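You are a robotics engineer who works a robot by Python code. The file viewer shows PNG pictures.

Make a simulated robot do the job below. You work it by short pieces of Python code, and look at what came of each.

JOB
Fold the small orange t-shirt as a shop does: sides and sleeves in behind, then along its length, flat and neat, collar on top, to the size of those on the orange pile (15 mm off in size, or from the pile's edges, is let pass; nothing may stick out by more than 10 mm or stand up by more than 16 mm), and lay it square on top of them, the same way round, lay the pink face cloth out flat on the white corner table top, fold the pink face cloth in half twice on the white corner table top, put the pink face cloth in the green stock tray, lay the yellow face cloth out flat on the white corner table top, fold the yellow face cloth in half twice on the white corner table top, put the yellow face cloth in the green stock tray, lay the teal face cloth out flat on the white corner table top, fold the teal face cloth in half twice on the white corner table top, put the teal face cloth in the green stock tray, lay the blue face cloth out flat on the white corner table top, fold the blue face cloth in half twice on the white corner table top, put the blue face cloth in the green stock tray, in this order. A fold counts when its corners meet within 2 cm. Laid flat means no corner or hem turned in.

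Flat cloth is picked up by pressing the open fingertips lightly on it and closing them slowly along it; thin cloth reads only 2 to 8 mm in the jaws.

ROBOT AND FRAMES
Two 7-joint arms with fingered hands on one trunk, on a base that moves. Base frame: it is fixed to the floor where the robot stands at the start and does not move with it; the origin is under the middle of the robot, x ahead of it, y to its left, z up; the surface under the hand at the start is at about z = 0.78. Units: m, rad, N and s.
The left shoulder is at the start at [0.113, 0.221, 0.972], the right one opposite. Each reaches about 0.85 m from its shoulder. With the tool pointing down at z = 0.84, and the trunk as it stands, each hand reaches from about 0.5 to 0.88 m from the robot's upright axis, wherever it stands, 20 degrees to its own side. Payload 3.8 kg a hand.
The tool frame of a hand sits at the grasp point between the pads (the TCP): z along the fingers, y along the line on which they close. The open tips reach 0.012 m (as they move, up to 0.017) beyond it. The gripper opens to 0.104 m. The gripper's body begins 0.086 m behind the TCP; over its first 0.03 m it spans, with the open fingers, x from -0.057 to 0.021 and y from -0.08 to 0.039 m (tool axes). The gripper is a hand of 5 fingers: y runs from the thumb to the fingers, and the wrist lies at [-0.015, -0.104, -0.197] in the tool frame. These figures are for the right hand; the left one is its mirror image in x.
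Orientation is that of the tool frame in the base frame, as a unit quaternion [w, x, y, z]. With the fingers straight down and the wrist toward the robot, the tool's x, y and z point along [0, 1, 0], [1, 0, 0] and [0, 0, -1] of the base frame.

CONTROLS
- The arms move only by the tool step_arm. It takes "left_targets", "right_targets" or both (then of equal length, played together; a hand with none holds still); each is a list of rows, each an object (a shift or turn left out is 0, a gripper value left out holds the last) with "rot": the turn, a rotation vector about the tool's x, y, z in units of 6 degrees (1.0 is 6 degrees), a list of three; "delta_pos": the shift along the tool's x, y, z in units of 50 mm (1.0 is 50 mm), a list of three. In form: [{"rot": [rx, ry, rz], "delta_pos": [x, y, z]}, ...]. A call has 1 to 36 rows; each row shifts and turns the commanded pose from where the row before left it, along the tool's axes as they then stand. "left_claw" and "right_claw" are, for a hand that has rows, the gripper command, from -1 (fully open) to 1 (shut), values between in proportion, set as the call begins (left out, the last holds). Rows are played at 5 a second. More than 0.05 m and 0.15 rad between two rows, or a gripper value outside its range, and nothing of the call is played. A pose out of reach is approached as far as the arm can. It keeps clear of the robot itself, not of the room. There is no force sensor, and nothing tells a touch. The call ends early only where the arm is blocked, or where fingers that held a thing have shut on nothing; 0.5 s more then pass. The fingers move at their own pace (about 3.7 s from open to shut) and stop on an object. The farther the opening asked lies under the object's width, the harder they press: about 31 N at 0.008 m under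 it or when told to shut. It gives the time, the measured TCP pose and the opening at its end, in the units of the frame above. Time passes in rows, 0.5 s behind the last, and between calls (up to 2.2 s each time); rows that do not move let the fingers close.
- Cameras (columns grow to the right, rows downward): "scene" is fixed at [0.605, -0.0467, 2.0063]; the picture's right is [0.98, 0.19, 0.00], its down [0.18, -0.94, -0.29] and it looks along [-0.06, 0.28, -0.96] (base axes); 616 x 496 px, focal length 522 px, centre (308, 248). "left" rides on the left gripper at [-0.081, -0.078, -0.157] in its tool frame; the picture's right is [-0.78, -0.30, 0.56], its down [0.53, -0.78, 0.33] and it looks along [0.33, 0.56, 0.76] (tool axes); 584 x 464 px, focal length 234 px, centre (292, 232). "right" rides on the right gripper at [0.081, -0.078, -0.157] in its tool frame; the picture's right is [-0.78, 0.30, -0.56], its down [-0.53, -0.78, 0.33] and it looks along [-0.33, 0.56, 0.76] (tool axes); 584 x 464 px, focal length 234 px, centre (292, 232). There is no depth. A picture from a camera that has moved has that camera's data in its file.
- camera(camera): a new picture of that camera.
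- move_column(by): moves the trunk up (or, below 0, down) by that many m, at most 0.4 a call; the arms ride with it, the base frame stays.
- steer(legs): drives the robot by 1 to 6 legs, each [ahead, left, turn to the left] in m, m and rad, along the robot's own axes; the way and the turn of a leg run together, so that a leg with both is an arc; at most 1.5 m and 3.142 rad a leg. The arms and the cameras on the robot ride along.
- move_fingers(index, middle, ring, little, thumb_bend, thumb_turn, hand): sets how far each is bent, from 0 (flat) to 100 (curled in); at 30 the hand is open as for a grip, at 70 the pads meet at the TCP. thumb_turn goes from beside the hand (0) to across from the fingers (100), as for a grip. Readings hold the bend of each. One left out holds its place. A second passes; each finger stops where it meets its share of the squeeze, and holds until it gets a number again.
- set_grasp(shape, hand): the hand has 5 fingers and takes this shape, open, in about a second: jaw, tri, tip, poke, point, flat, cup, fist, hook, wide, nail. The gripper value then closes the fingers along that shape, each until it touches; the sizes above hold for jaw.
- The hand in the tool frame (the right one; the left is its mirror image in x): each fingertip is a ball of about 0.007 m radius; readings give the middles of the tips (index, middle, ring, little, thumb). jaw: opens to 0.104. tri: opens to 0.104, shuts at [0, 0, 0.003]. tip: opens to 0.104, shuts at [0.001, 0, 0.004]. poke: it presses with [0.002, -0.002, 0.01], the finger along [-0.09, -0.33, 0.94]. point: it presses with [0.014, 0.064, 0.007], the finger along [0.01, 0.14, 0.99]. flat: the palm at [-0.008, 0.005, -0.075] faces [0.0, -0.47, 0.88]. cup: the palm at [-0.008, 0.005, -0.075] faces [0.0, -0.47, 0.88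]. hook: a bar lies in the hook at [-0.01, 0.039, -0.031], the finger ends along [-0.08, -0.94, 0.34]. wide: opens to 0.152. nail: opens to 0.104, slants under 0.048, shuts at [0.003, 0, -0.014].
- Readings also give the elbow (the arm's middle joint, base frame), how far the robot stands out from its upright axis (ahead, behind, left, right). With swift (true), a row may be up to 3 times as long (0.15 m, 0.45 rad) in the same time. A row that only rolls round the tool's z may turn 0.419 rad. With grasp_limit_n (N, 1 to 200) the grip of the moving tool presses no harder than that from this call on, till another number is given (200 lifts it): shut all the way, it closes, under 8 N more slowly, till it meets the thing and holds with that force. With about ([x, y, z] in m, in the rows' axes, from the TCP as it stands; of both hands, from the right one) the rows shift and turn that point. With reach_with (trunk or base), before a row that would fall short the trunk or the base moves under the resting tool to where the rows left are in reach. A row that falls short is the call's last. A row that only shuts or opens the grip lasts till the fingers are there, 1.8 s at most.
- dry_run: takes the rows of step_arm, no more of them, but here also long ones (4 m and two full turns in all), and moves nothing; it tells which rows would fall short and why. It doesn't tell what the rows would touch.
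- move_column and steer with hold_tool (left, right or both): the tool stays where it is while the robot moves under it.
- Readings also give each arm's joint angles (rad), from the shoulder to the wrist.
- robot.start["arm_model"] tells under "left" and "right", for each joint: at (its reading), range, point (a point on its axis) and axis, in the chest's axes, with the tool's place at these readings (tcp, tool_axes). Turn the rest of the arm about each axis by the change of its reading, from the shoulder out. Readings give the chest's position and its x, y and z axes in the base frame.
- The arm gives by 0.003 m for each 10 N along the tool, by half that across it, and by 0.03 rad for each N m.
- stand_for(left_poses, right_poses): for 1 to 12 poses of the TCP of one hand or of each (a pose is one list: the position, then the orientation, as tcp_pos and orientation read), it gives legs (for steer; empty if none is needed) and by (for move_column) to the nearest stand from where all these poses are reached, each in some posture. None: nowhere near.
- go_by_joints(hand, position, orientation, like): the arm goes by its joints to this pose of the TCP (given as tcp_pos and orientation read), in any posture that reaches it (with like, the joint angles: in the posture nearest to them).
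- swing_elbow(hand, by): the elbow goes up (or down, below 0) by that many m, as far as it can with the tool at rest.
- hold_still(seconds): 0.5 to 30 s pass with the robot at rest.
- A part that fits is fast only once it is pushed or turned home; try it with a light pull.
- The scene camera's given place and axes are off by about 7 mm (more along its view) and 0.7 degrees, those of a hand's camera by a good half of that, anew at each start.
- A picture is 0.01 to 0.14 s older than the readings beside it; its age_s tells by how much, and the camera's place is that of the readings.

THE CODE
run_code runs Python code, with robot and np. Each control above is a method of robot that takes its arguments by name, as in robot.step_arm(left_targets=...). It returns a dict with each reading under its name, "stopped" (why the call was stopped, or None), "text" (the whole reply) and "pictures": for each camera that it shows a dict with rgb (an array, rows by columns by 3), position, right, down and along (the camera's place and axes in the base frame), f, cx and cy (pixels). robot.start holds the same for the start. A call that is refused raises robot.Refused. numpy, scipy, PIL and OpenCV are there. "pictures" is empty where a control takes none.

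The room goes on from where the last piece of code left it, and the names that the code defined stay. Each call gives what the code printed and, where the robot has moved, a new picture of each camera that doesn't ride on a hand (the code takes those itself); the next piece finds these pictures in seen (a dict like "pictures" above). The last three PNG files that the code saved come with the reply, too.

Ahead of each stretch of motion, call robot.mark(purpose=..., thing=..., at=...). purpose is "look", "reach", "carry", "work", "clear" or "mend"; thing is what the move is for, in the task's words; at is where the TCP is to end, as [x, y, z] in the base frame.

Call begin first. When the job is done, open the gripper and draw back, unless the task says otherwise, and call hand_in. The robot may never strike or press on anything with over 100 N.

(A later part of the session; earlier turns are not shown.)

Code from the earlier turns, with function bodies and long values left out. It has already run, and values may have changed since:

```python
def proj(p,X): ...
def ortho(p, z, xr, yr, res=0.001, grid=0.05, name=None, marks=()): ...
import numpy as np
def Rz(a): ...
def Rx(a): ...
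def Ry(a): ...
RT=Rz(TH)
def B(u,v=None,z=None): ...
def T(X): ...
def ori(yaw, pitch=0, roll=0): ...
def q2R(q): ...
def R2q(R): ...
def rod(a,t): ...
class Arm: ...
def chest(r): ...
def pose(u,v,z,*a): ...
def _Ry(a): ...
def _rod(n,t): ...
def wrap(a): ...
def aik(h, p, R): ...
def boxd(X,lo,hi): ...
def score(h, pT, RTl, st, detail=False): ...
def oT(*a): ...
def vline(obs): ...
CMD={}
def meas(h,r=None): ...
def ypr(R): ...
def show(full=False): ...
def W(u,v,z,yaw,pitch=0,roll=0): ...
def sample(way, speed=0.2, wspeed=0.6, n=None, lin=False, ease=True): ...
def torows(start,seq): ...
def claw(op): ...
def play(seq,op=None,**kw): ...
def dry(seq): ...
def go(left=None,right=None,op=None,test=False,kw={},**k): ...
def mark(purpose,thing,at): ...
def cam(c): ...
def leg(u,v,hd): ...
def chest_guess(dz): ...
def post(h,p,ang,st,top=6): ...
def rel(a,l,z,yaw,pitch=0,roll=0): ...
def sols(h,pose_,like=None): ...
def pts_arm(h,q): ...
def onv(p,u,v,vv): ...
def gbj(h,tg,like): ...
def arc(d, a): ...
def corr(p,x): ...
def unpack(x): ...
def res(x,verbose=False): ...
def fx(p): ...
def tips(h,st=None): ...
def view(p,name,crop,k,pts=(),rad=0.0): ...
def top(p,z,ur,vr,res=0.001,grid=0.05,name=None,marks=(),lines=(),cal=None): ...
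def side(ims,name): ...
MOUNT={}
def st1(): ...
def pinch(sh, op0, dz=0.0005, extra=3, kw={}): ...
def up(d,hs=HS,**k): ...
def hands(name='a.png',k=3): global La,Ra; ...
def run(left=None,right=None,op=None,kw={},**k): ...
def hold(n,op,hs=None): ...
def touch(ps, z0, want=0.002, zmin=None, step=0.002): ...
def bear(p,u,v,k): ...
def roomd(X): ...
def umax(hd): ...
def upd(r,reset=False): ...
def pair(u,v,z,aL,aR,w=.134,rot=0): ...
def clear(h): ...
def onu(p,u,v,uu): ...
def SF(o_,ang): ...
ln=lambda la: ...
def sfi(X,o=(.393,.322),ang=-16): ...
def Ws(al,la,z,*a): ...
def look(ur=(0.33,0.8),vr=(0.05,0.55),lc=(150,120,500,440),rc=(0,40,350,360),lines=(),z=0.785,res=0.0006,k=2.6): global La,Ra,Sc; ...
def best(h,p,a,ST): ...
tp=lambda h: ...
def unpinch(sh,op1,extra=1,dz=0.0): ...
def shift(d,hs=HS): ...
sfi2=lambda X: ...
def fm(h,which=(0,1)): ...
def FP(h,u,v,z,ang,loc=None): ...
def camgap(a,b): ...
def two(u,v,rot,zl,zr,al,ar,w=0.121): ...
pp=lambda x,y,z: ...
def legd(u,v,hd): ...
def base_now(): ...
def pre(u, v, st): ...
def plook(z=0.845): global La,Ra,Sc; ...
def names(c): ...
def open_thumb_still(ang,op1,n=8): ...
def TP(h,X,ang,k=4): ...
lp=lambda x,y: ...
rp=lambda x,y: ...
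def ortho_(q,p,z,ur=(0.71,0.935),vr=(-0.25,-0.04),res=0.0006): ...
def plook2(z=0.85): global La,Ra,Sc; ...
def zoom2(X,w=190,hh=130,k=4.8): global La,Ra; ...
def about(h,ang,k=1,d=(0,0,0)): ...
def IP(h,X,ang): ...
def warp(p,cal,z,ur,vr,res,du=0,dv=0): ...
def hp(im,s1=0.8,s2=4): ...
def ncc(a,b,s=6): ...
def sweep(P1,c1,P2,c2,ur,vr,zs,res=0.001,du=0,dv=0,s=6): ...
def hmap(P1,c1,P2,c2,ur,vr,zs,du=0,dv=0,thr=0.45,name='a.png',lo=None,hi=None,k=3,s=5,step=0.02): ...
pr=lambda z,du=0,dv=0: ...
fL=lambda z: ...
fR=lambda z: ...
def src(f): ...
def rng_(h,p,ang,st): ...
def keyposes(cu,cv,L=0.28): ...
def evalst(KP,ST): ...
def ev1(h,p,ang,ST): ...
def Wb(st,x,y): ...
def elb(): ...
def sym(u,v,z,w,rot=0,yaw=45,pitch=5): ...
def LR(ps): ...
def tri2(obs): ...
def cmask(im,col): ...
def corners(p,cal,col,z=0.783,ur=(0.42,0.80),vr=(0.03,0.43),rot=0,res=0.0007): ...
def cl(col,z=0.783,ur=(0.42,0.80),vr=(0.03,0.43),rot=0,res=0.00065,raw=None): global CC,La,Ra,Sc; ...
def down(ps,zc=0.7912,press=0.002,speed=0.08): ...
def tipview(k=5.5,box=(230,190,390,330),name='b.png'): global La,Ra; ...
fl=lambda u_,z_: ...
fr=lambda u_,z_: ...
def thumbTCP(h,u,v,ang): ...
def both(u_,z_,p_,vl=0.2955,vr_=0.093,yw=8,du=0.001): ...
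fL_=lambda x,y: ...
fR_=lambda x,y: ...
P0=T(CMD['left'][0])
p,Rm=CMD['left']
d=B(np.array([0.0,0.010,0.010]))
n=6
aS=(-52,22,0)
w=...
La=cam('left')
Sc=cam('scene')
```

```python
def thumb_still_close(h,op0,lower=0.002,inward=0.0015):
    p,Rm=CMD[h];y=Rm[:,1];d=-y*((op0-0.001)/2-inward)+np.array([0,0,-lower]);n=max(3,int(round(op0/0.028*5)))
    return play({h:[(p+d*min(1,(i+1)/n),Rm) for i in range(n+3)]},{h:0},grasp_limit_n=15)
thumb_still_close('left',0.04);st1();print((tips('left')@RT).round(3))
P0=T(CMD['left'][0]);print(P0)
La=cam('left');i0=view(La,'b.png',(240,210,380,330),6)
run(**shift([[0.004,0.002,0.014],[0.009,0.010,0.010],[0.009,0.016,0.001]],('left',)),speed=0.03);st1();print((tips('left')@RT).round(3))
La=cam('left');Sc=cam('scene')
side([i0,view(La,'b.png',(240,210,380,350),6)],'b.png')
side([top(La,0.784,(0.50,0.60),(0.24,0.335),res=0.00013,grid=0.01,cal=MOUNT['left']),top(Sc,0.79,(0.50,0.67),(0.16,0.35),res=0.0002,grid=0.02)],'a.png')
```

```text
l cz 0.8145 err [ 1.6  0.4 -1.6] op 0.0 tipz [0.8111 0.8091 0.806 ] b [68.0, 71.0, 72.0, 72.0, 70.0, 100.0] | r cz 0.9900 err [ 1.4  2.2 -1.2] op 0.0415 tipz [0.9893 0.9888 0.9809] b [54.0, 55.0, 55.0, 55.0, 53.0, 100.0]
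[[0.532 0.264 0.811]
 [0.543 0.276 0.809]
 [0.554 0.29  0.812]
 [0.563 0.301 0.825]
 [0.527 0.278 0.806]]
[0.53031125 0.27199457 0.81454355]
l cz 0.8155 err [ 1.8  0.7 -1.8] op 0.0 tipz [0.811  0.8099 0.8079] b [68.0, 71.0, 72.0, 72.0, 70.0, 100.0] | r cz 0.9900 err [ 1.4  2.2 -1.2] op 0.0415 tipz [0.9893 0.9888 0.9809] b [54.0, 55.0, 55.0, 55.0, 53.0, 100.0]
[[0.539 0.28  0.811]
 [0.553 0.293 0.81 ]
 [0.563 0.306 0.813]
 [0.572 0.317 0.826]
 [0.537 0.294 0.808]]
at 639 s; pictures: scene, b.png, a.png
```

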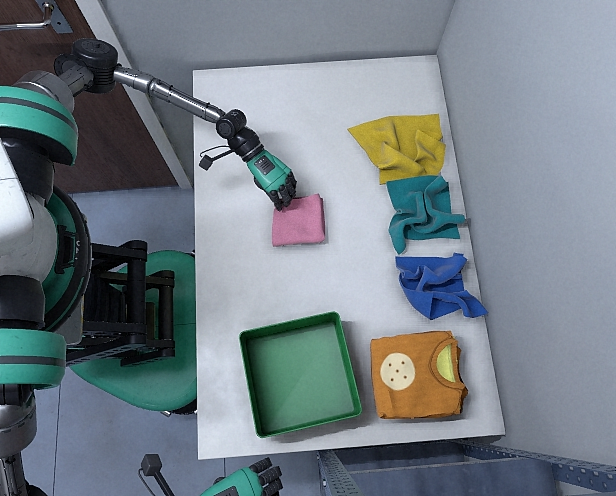

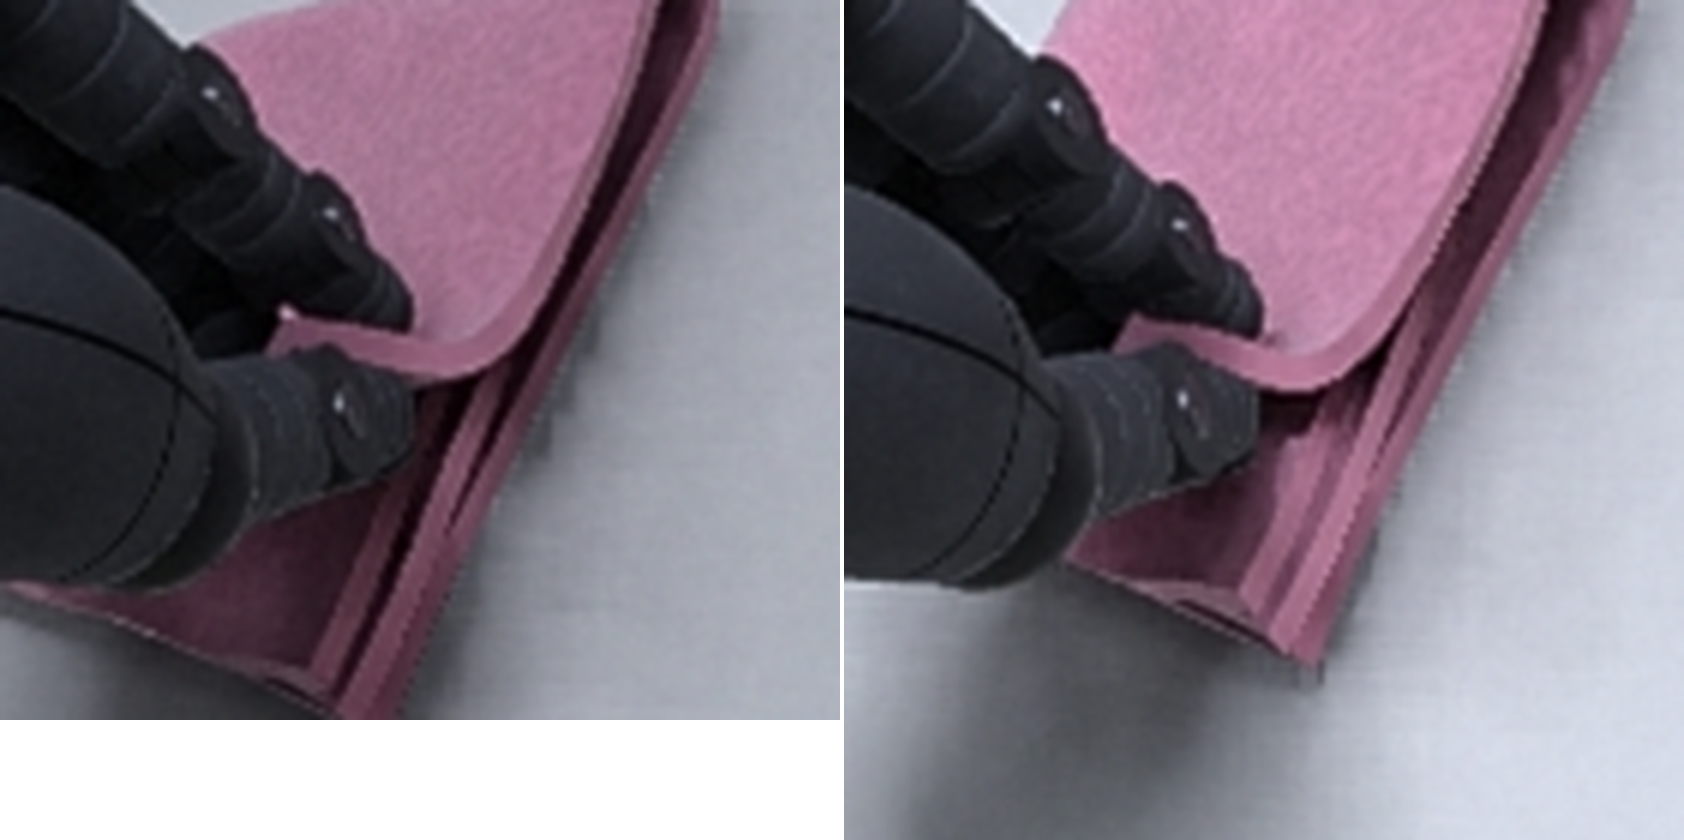

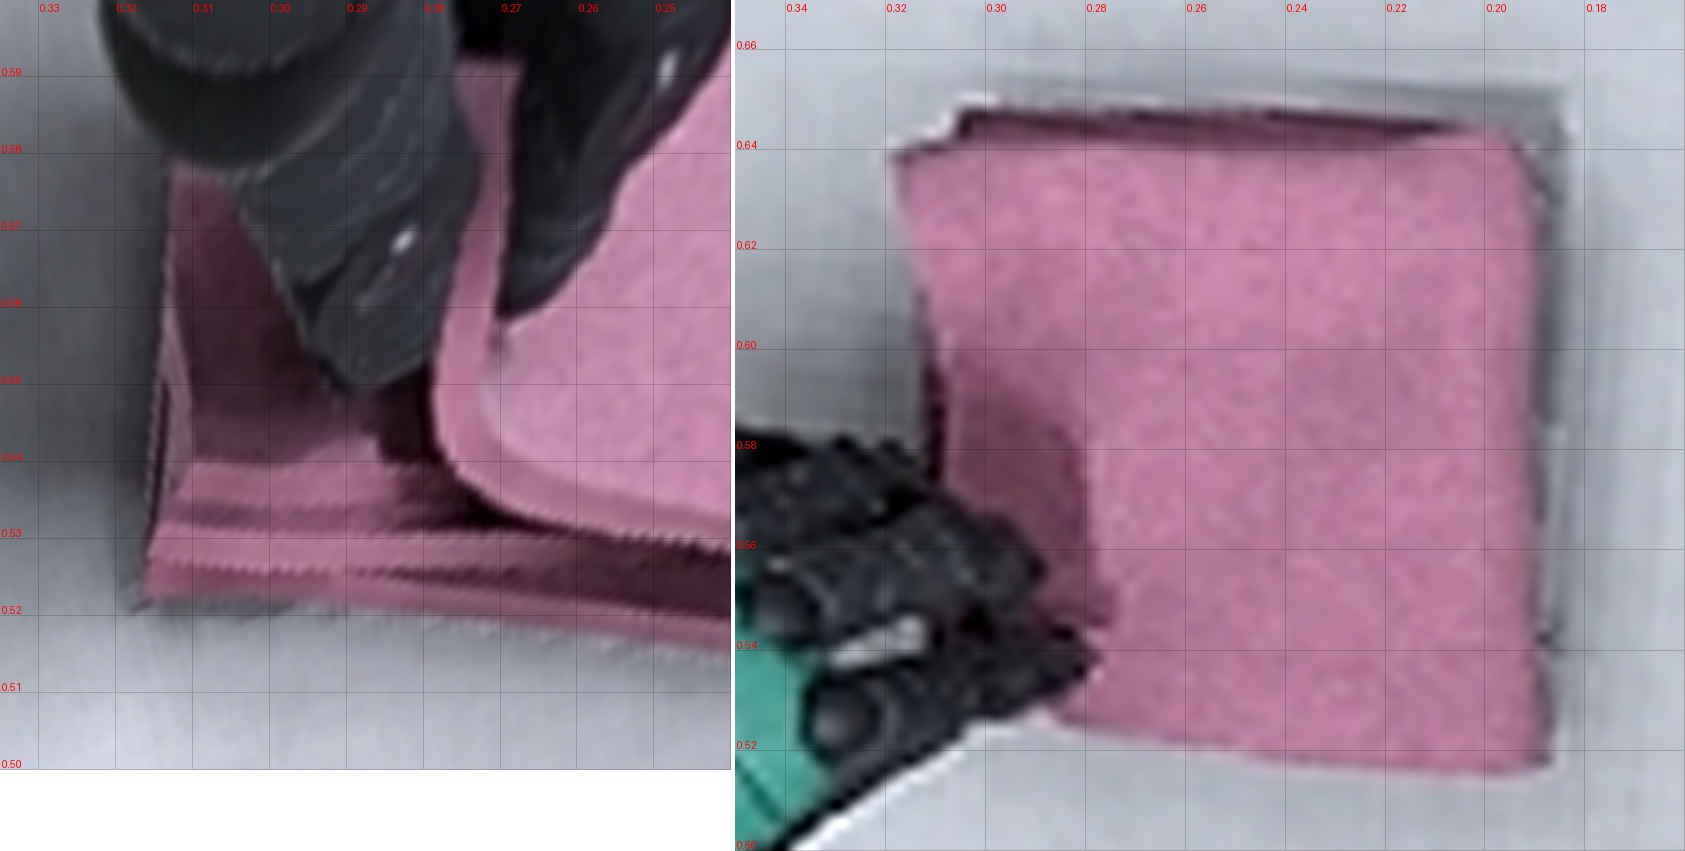

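```python
p,Rm=CMD['left'];y=Rm[:,1].copy();y[2]=0;y/=np.linalg.norm(y);d=-y*0.010+np.array([0,0,0.012]);n=6
mark('clear','pink face cloth',(p+d,Rm))
play({'left':[(p+d*min(1,(i+1)/n),Rm) for i in range(n+1)]},{'left':0.04});st1();print((tips('left')@RT).round(3))
La=cam('left');Sc=cam('scene')
side([view(La,'b.png',(220,210,380,350),6),top(Sc,0.79,(0.50,0.67),(0.17,0.35),res=0.0002,grid=0.02)],'b.png')
side([top(La,z,(0.50,0.57),(0.275,0.335),res=0.0001,grid=0.01,cal=MOUNT['left']) for z in (0.784,0.791,0.796)],'a.png')
```

```text
l cz 0.8275 err [ 1.   1.1 -1.8] op 0.0413 tipz [0.8325 0.8318 0.8126] b [55.0, 55.0, 55.0, 55.0, 54.0, 100.0] | r cz 0.9900 err [ 1.3  2.3 -1.2] op 0.0415 tipz [0.9893 0.9888 0.9809] b [54.0, 55.0, 55.0, 55.0, 53.0, 100.0]
[[0.546 0.274 0.833]
 [0.559 0.283 0.832]
 [0.572 0.294 0.836]
 [0.582 0.305 0.847]
 [0.519 0.317 0.813]]
at 640 s; pictures: scene, b.png, a.png
```

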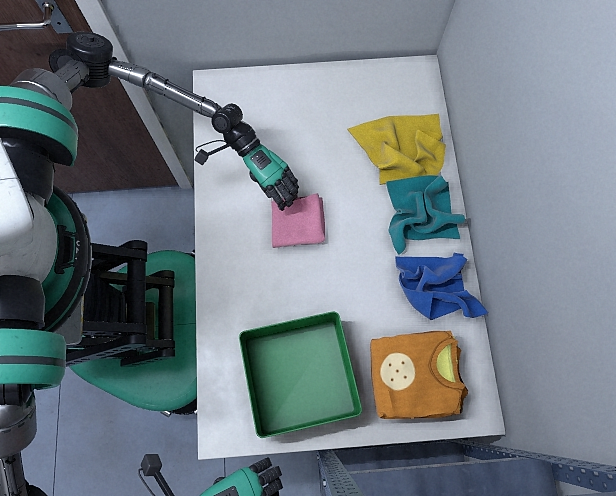

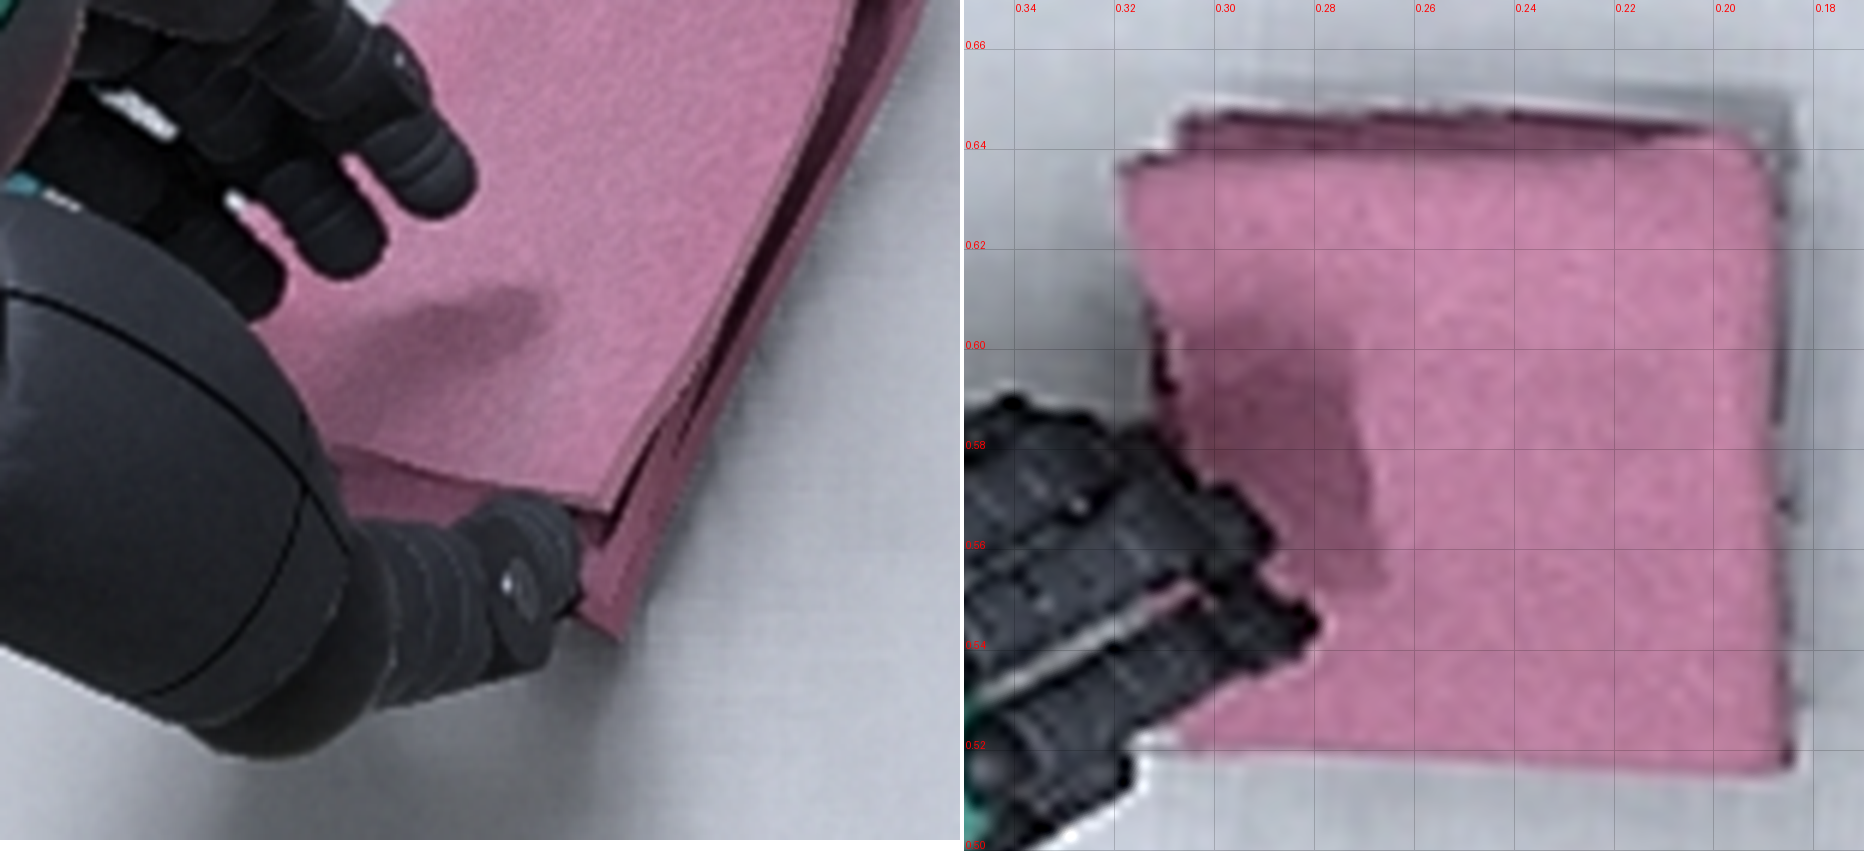

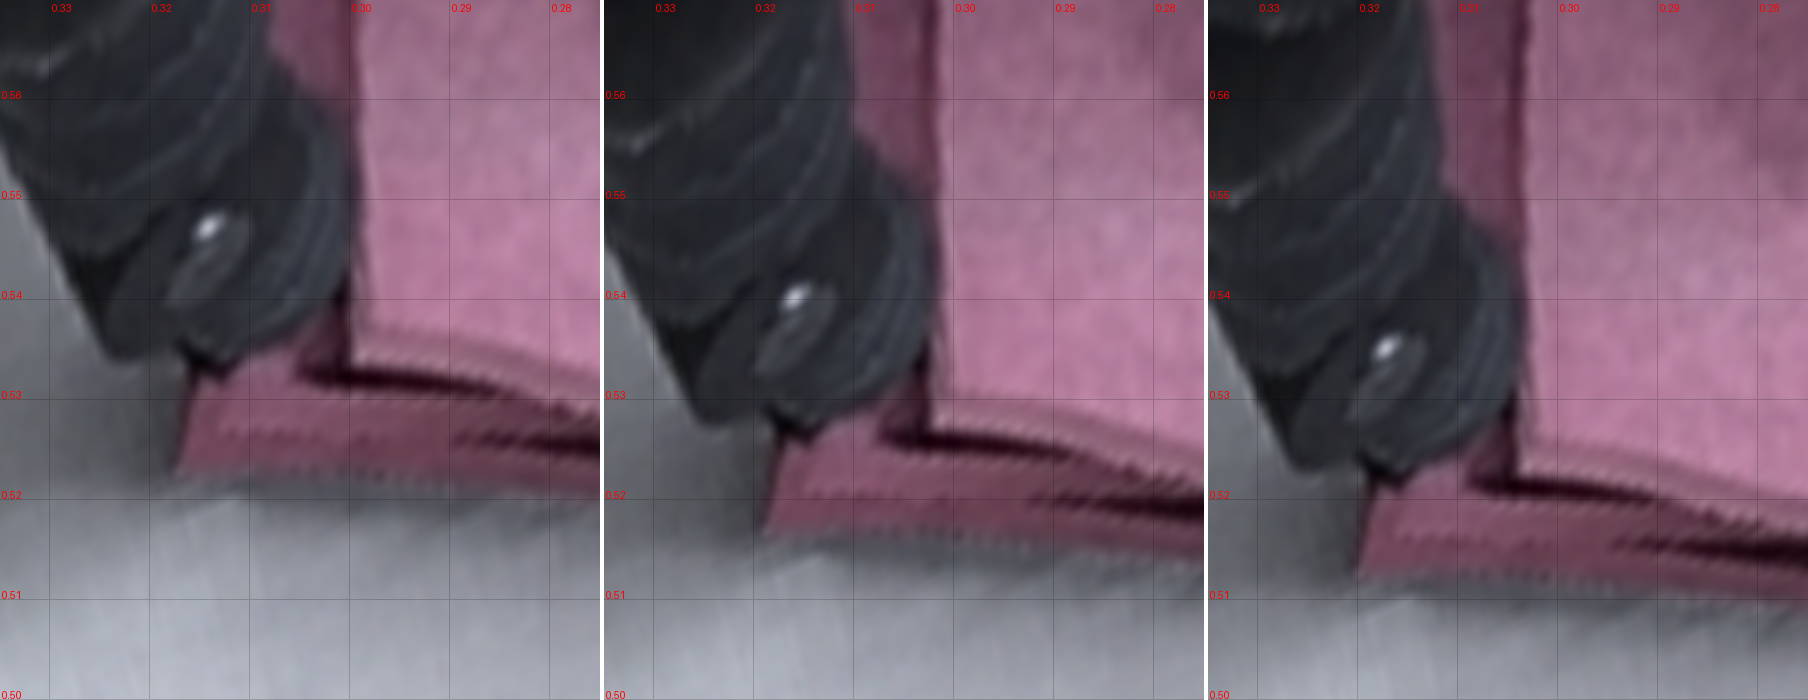

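```python
print(base_now())
for st in [(0.048,0.115,0.4,0.17),(0.048,0.115,0.4,0.12),(0.09,0.115,0,0.17),(0.11,0.115,0,0.17),(0.10,0.09,0,0.17),(0.08,0.115,-8,0.17)]:
    print(st)
    for p,ang in [((0.58,0.205,0.795),(-91,-14,0)),((0.553,-0.085,0.885),(-83,-14,0)),((0.563,-0.152,0.805),(-83,-3,0)),((0.555,-0.1,1.0),(-83,-10,0))]:
        print('  ',rng_('left',p,ang,st))
Sc=cam('scene');side([top(Sc,0.885,(0.42,0.72),(-0.27,0.03),res=0.0004,grid=0.02),top(Sc,0.783,(0.42,0.72),(-0.27,0.03),res=0.0004,grid=0.02)],'a.png')
```

```text
(np.float64(0.04787057226268534), np.float64(0.11498925302498064), np.float64(0.48552248414996946))
(0.048, 0.115, 0.4, 0.17)
   l (0.58, 0.205, 0.795) (-91, -14, 0) slack 0.090 n 51 bestsc 0.72 elb u 0.27..0.38 v 0.26..0.46 z 0.94..1.21 clear 0.11..0.18
   l (0.553, -0.085, 0.885) (-83, -14, 0) slack 0.025 n 28 bestsc 0.13 elb u 0.34..0.37 v 0.22..0.23 z 1.08..1.18 clear 0.17..0.17
   l (0.563, -0.152, 0.805) (-83, -3, 0) NONE slack -0.013
   l (0.555, -0.1, 1.0) (-83, -10, 0) slack 0.027 n 30 bestsc 0.15 elb u 0.35..0.37 v 0.22..0.24 z 1.13..1.25 clear 0.23..0.23
(0.048, 0.115, 0.4, 0.12)
   l (0.58, 0.205, 0.795) (-91, -14, 0) slack 0.125 n 46 bestsc 0.84 elb u 0.30..0.38 v 0.32..0.49 z 0.88..1.20 clear 0.04..0.18
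   l (0.553, -0.085, 0.885) (-83, -14, 0) slack 0.045 n 38 bestsc 0.21 elb u 0.36..0.40 v 0.22..0.26 z 1.01..1.20 clear 0.15..0.17
   l (0.563, -0.152, 0.805) (-83, -3, 0) NONE slack 0.015
   l (0.555, -0.1, 1.0) (-83, -10, 0) slack 0.036 n 33 bestsc 0.18 elb u 0.35..0.39 v 0.22..0.25 z 1.10..1.25 clear 0.23..0.23
(0.09, 0.115, 0, 0.17)
   l (0.58, 0.205, 0.795) (-91, -14, 0) slack 0.131 n 51 bestsc 0.83 elb u 0.28..0.41 v 0.25..0.49 z 0.92..1.23 clear 0.08..0.18
   l (0.553, -0.085, 0.885) (-83, -14, 0) slack 0.058 n 40 bestsc 0.26 elb u 0.36..0.42 v 0.22..0.27 z 1.02..1.24 clear 0.15..0.17
   l (0.563, -0.152, 0.805) (-83, -3, 0) slack 0.019 n 4 bestsc 0.05 elb u 0.38..0.39 v 0.21..0.21 z 1.07..1.08 clear 0.07..0.07
   l (0.555, -0.1, 1.0) (-83, -10, 0) slack 0.061 n 39 bestsc 0.26 elb u 0.37..0.42 v 0.22..0.27 z 1.08..1.31 clear 0.23..0.23
(0.11, 0.115, 0, 0.17)
   l (0.58, 0.205, 0.795) (-91, -14, 0) slack 0.150 n 49 bestsc 0.77 elb u 0.28..0.43 v 0.25..0.50 z 0.91..1.22 clear 0.07..0.18
   l (0.553, -0.085, 0.885) (-83, -14, 0) slack 0.073 n 39 bestsc 0.29 elb u 0.37..0.44 v 0.22..0.28 z 1.01..1.26 clear 0.15..0.17
   l (0.563, -0.152, 0.805) (-83, -3, 0) slack 0.033 n 24 bestsc 0.12 elb u 0.38..0.42 v 0.21..0.23 z 1.02..1.13 clear 0.07..0.07
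   l (0.555, -0.1, 1.0) (-83, -10, 0) slack 0.076 n 35 bestsc 0.30 elb u 0.38..0.44 v 0.22..0.28 z 1.06..1.32 clear 0.22..0.23
(0.1, 0.09, 0, 0.17)
   l (0.58, 0.205, 0.795) (-91, -14, 0) slack 0.144 n 49 bestsc 0.84 elb u 0.28..0.41 v 0.23..0.48 z 0.91..1.22 clear 0.07..0.18
   l (0.553, -0.085, 0.885) (-83, -14, 0) slack 0.082 n 47 bestsc 0.37 elb u 0.35..0.44 v 0.19..0.27 z 0.99..1.27 clear 0.14..0.17
   l (0.563, -0.152, 0.805) (-83, -3, 0) slack 0.042 n 36 bestsc 0.21 elb u 0.35..0.42 v 0.19..0.23 z 1.00..1.16 clear 0.07..0.07
   l (0.555, -0.1, 1.0) (-83, -10, 0) slack 0.085 n 42 bestsc 0.38 elb u 0.36..0.44 v 0.19..0.27 z 1.05..1.34 clear 0.19..0.23
(0.08, 0.115, -8, 0.17)
   l (0.58, 0.205, 0.795) (-91, -14, 0) slack 0.151 n 50 bestsc 0.79 elb u 0.28..0.42 v 0.22..0.50 z 0.91..1.23 clear 0.07..0.18
   l (0.553, -0.085, 0.885) (-83, -14, 0) slack 0.079 n 45 bestsc 0.46 elb u 0.34..0.45 v 0.19..0.28 z 0.99..1.27 clear 0.13..0.17
   l (0.563, -0.152, 0.805) (-83, -3, 0) slack 0.039 n 44 bestsc 0.29 elb u 0.35..0.43 v 0.18..0.23 z 0.99..1.17 clear 0.07..0.07
   l (0.555, -0.1, 1.0) (-83, -10, 0) slack 0.082 n 41 bestsc 0.47 elb u 0.37..0.45 v 0.18..0.28 z 1.04..1.33 clear 0.18..0.23
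at 640 s; pictures: a.png
```

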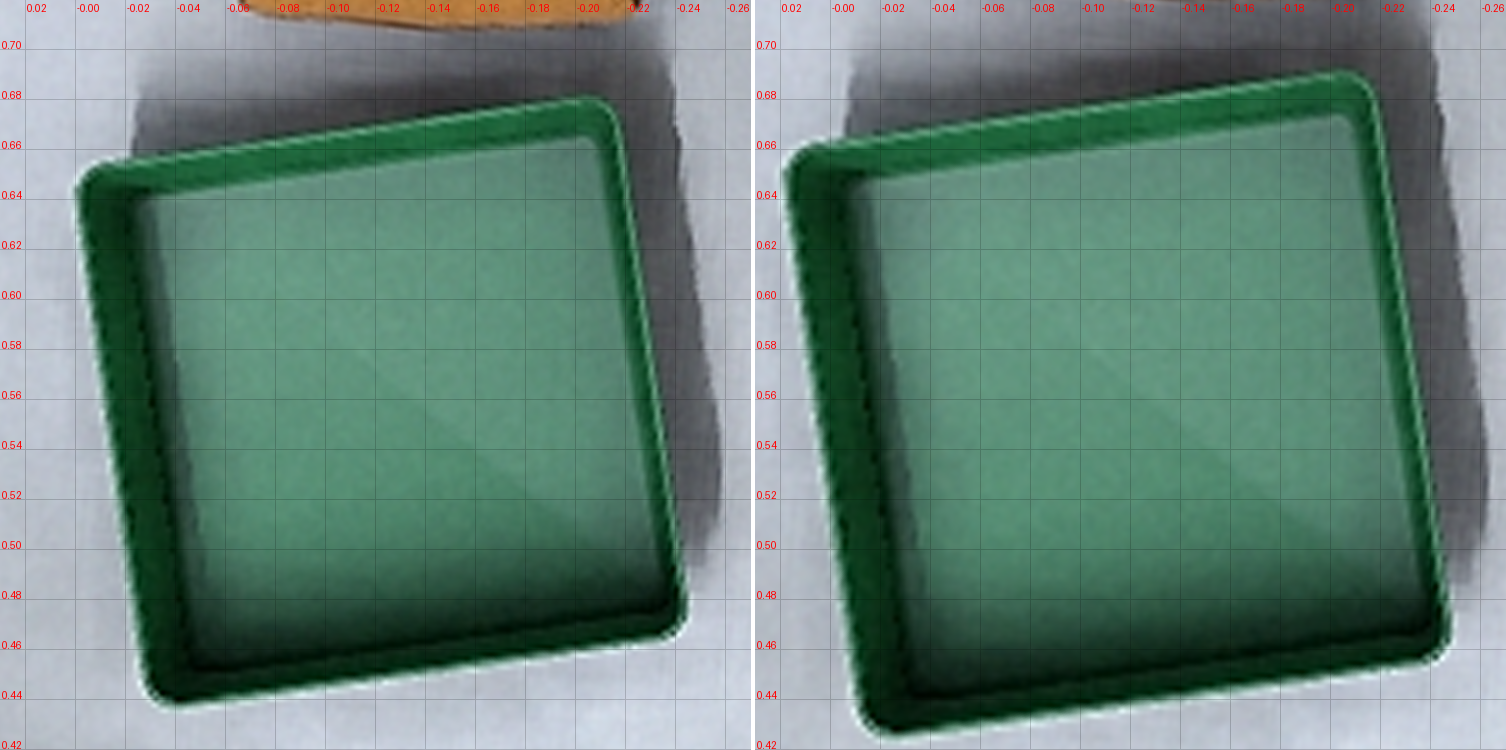

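```python
aP=(-88,-13,0)
w=[FP('left',0.575,0.225,0.84,(-72,5,0)),FP('left',0.582,0.176,0.812,aP),FP('left',0.5815,0.177,0.7975,aP)]
mark('reach','pink face cloth',FP('left',0.5815,0.177,0.787,aP))
run(left=w,speed=0.12);st1();elb();print((tips('left')@RT).round(3))
La=cam('left');Sc=cam('scene')
side([view(La,'b.png',(220,180,440,400),4),top(Sc,0.79,(0.50,0.67),(0.15,0.35),res=0.0002,grid=0.02)],'b.png')
side([top(La,z,(0.50,0.66),(0.15,0.335),res=0.00025,grid=0.01,cal=MOUNT['left']) for z in (0.784,0.795)],'a.png')
```

```text
l cz 0.8071 err [ 1.8  0.6 -1.7] op 0.0413 tipz [0.7964 0.7952 0.809 ] b [55.0, 55.0, 55.0, 55.0, 54.0, 100.0] | r cz 0.9900 err [ 1.5  2.2 -1.2] op 0.0415 tipz [0.9892 0.9888 0.9809] b [54.0, 55.0, 55.0, 55.0, 53.0, 100.0]
l elbow [0.319 0.442 1.02 ] r elbow [ 0.056 -0.344  0.998]
[[0.575 0.178 0.796]
 [0.591 0.178 0.795]
 [0.608 0.177 0.8  ]
 [0.623 0.173 0.81 ]
 [0.579 0.231 0.809]]
at 643 s; pictures: scene, b.png, a.png
```

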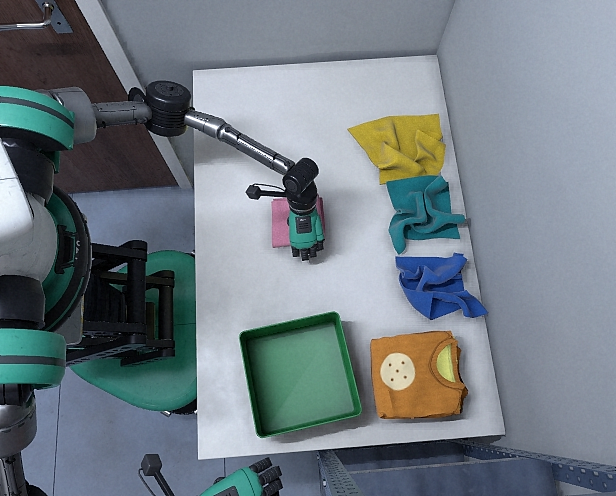

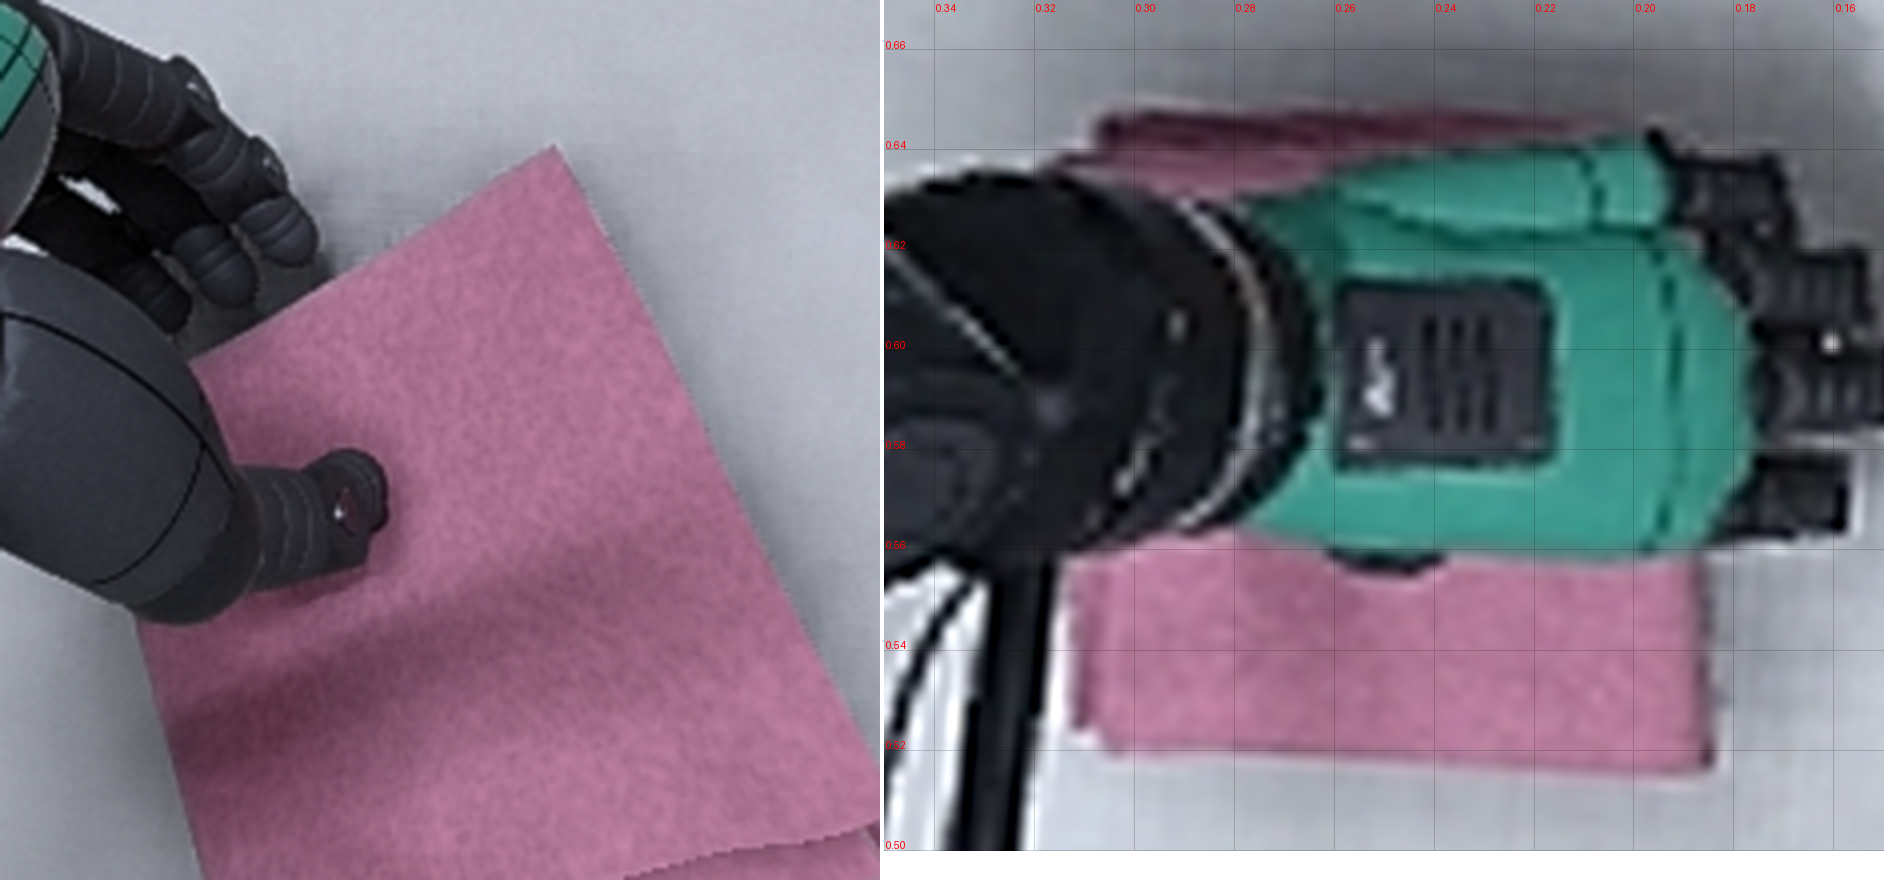

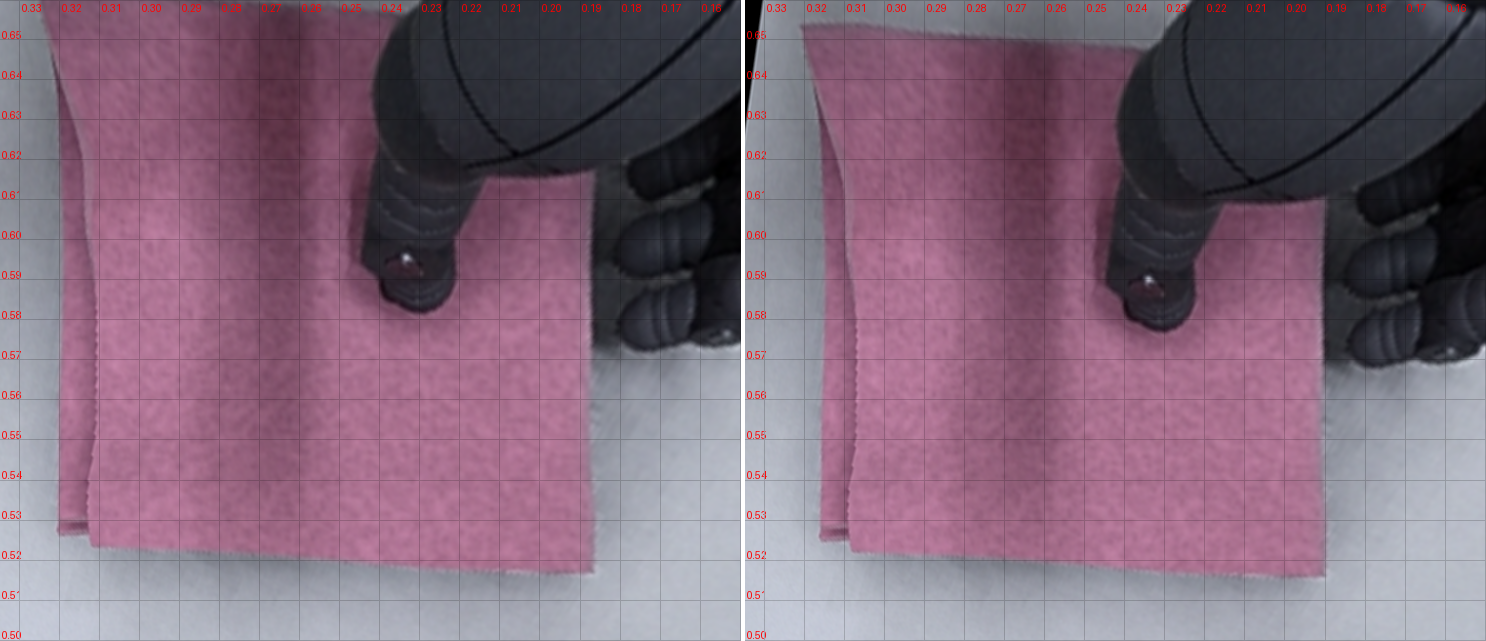

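```python
run(**shift([[0,0.001,-0.0095]],('left',)),speed=0.05);st1()
thumb_still_close('left',0.041,lower=0.0,inward=0.002);st1();print((tips('left')@RT).round(3))
La=cam('left');i0=view(La,'b.png',(220,160,480,420),3.4)
mark('carry','pink face cloth',W(0.563,-0.152,0.805,-83,-3,0))
P0=T(CMD['left'][0]);print(P0)
run(**shift([[0,0.008,0.03]],('left',)),speed=0.06)
La=cam('left');Ra=cam('right')
side([i0,view(La,'b.png',(220,160,480,420),3.4)],'b.png')
```

```text
l cz 0.7976 err [ 1.2  0.5 -1.6] op 0.0413 tipz [0.787  0.7858 0.7996] b [55.0, 55.0, 55.0, 55.0, 54.0, 100.0] | r cz 0.9900 err [ 1.4  2.1 -1.3] op 0.0415 tipz [0.9892 0.9887 0.9808] b [54.0, 55.0, 55.0, 55.0, 53.0, 100.0]
l cz 0.8017 err [ 0.8  0.4 -1. ] op 0.0 tipz [0.796  0.7945 0.7989] b [68.0, 70.0, 71.0, 72.0, 70.0, 100.0] | r cz 0.9900 err [ 1.4  2.1 -1.2] op 0.0415 tipz [0.9893 0.9888 0.9809] b [54.0, 55.0, 55.0, 55.0, 53.0, 100.0]
[[0.573 0.217 0.796]
 [0.589 0.219 0.794]
 [0.606 0.222 0.799]
 [0.62  0.218 0.812]
 [0.578 0.24  0.799]]
[0.57721073 0.22059828 0.80166048]
at 647 s; pictures: scene, b.png
```

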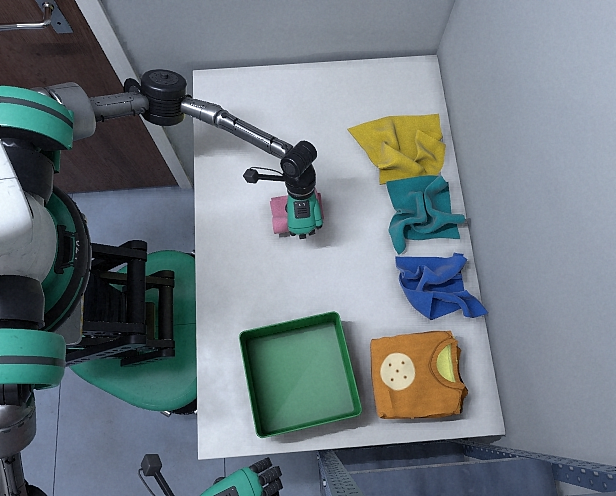

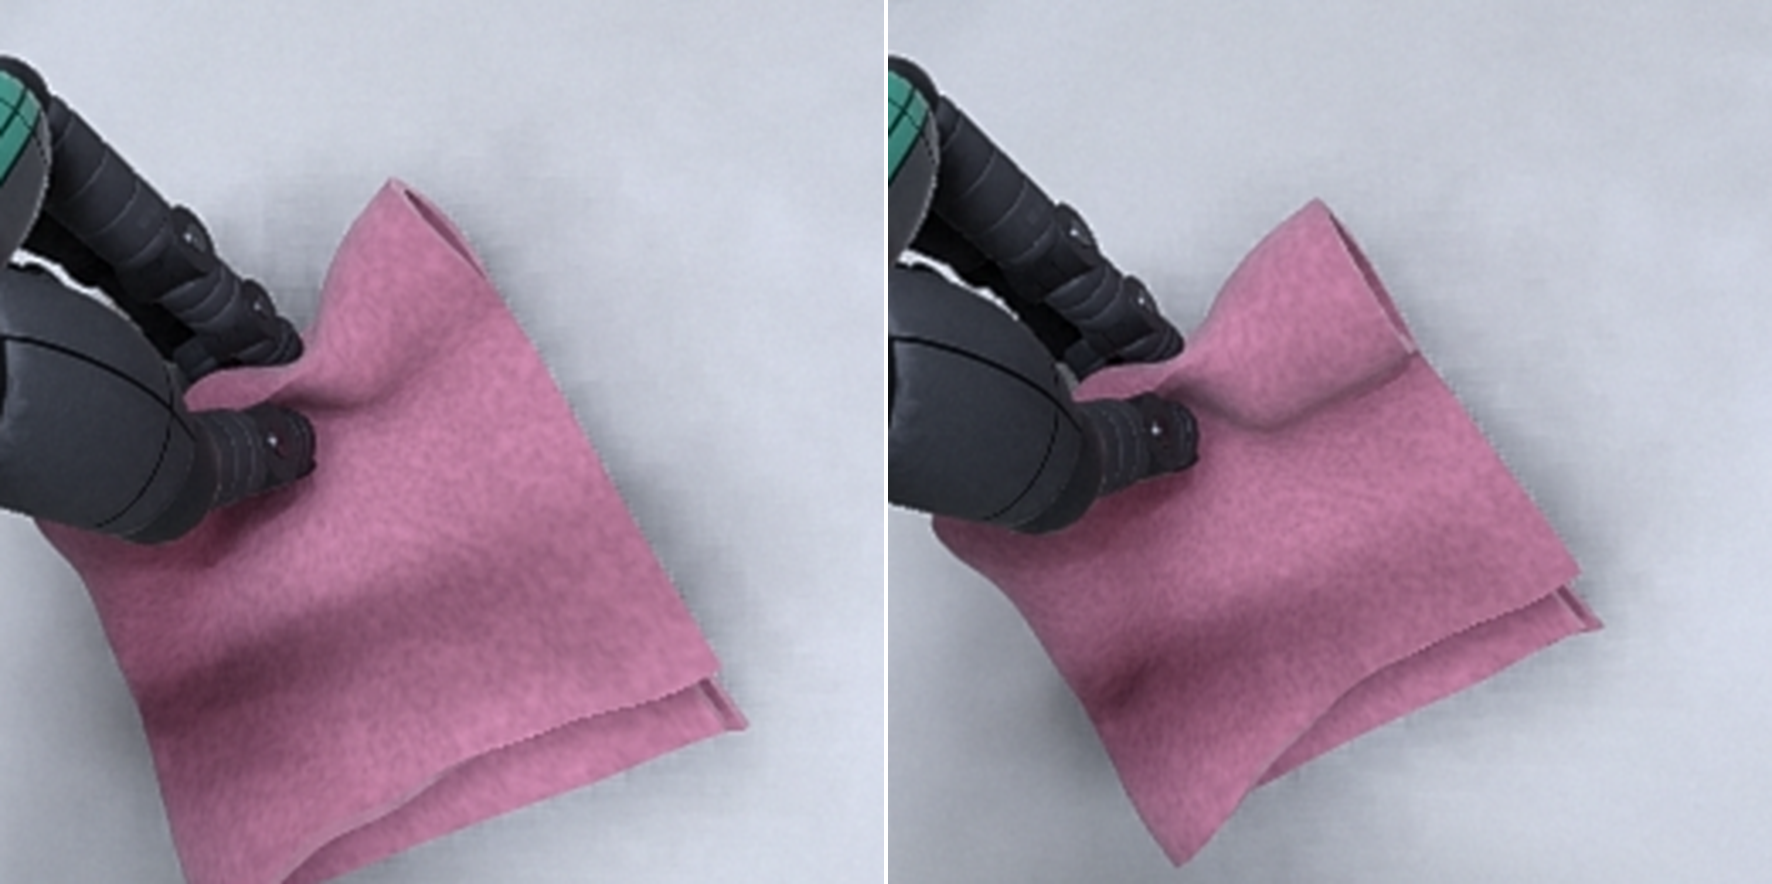

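```python
run(left=[W(0.577,0.248,0.875,-87,-12,0),W(0.565,0.22,0.96,-82,-11,0),W(0.54,0.14,1.015,-75,-10,0)],speed=0.16)
d,a=leg(0.08,0.115,-8);upd(robot.steer(legs=[arc(d,a)]),True);print(base_now());st1();elb();print(T(CMD['left'][0]),T(CMD['right'][0]))
La=cam('left');Ra=cam('right')
a=proj(corr(Ra,MOUNT['right']),CMD['left'][0]).astype(int);print(a)
side([view(La,'b.png',(220,160,480,420),3.4),view(Ra,'b.png',(0,0,584,464),1.8)],'b.png')
```

```text
(np.float64(0.0782865530700927), np.float64(0.11278060829949249), np.float64(-7.822365545246968))
l cz 1.0133 err [0. 0. 0.] op 0.0 tipz [1.0075 1.006  1.0118] b [67.0, 70.0, 71.0, 72.0, 70.0, 100.0] | r cz 0.9890 err [0. 0. 0.] op 0.0415 tipz [0.9895 0.989  0.9811] b [54.0, 55.0, 55.0, 55.0, 53.0, 100.0]
l elbow [0.426 0.394 1.085] r elbow [ 0.02  -0.341  0.998]
[0.57113935 0.06835571 1.0133    ] [ 0.42791372 -0.35454978  0.989     ]
[   3 -168]
at 651 s; pictures: scene, b.png
```

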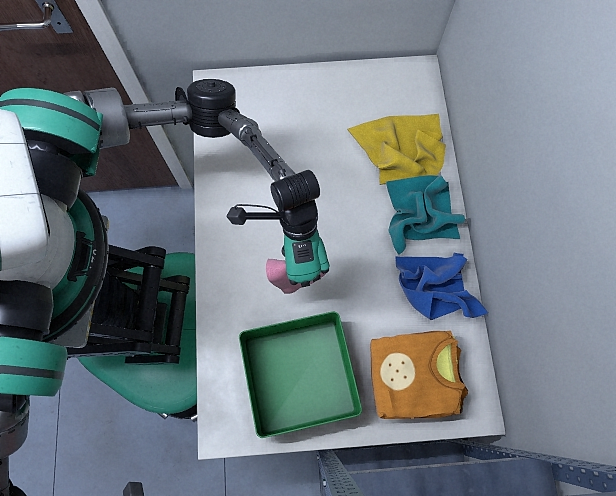

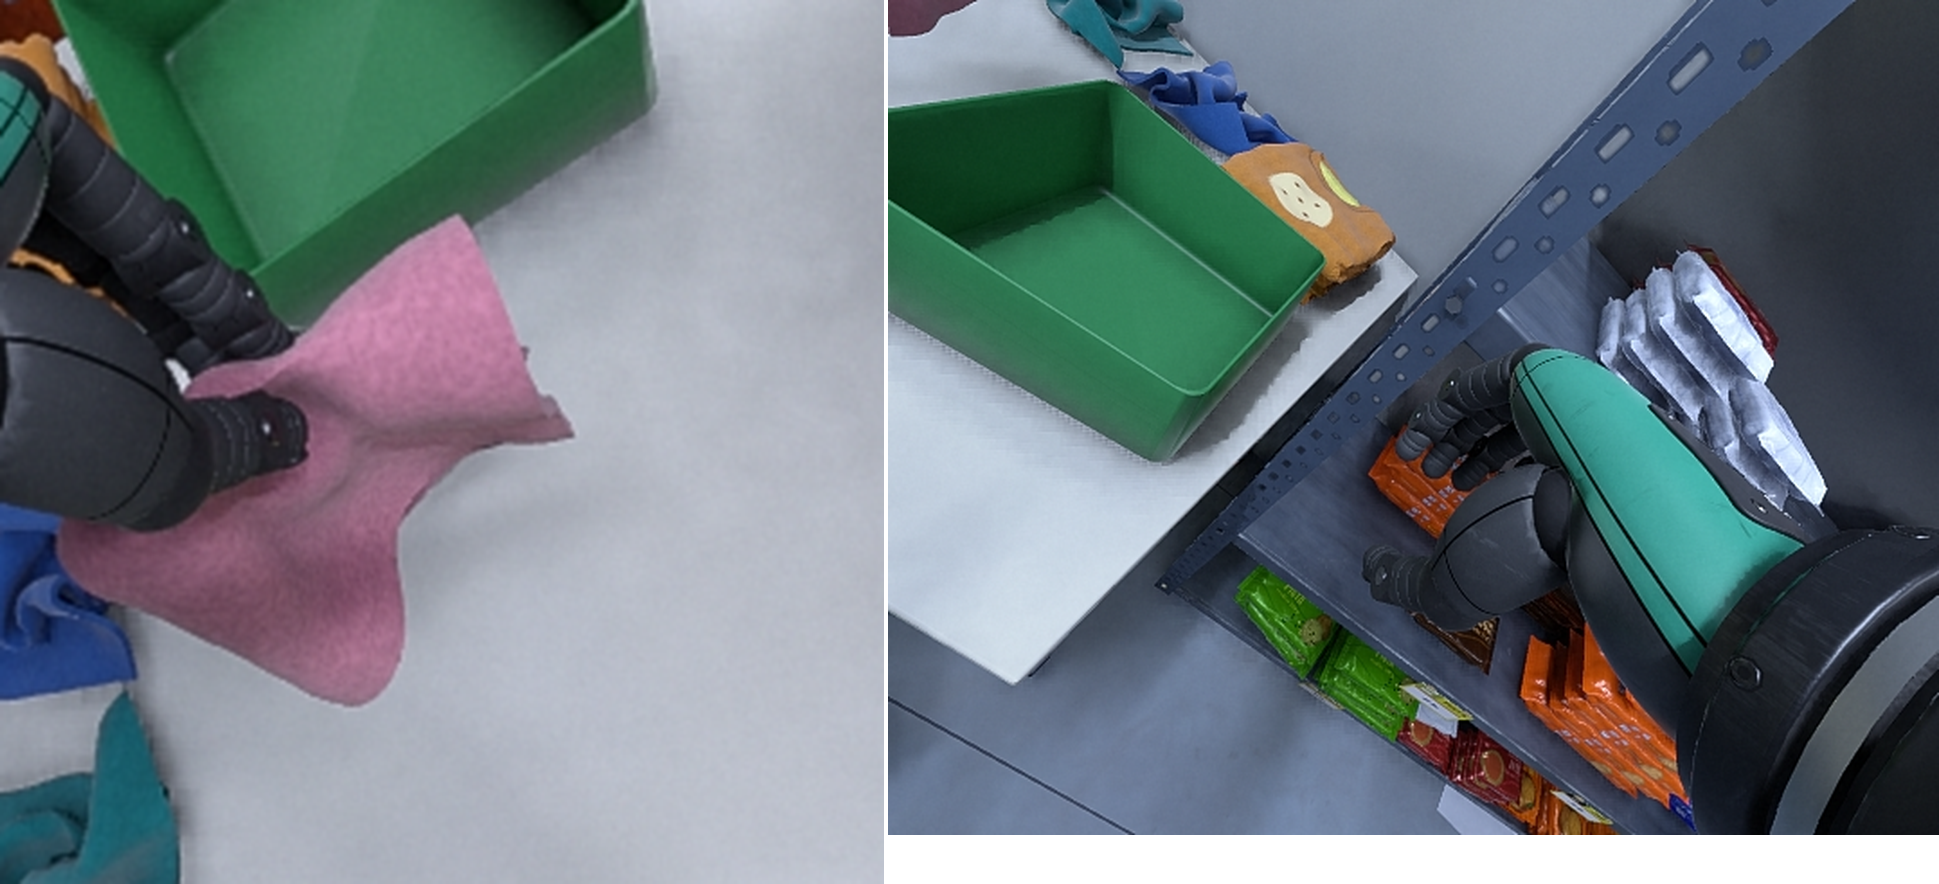

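```python
TC=np.array([0.559,-0.123]);TD=np.array([np.cos(np.radians(-82.8)),np.sin(np.radians(-82.8))])
def TW(s_,z,pitch,off=0.0,yaw=-82.8):
    q=TC+TD*s_+np.array([-TD[1],TD[0]])*off;return W(q[0],q[1],z,yaw,pitch,0)
w=[TW(-0.075,1.008,-10),TW(-0.052,0.97,-12),TW(-0.058,0.92,-14),TW(-0.058,0.885,-14),TW(-0.027,0.858,-12)]
run(left=w,speed=0.13);st1();elb()
La=cam('left');view(La,'b.png',(200,140,500,440),3)
```

```text
l cz 0.8580 err [1.3 0.9 0. ] op 0.0 tipz [0.8519 0.8507 0.8568] b [67.0, 70.0, 71.0, 72.0, 70.0, 100.0] | r cz 0.9890 err [ 0.5 -0.  -0.2] op 0.0415 tipz [0.9892 0.9888 0.9809] b [54.0, 55.0, 55.0, 55.0, 53.0, 100.0]
l elbow [0.413 0.259 1.049] r elbow [ 0.02  -0.341  0.999]
at 656 s; pictures: scene, b.png
```

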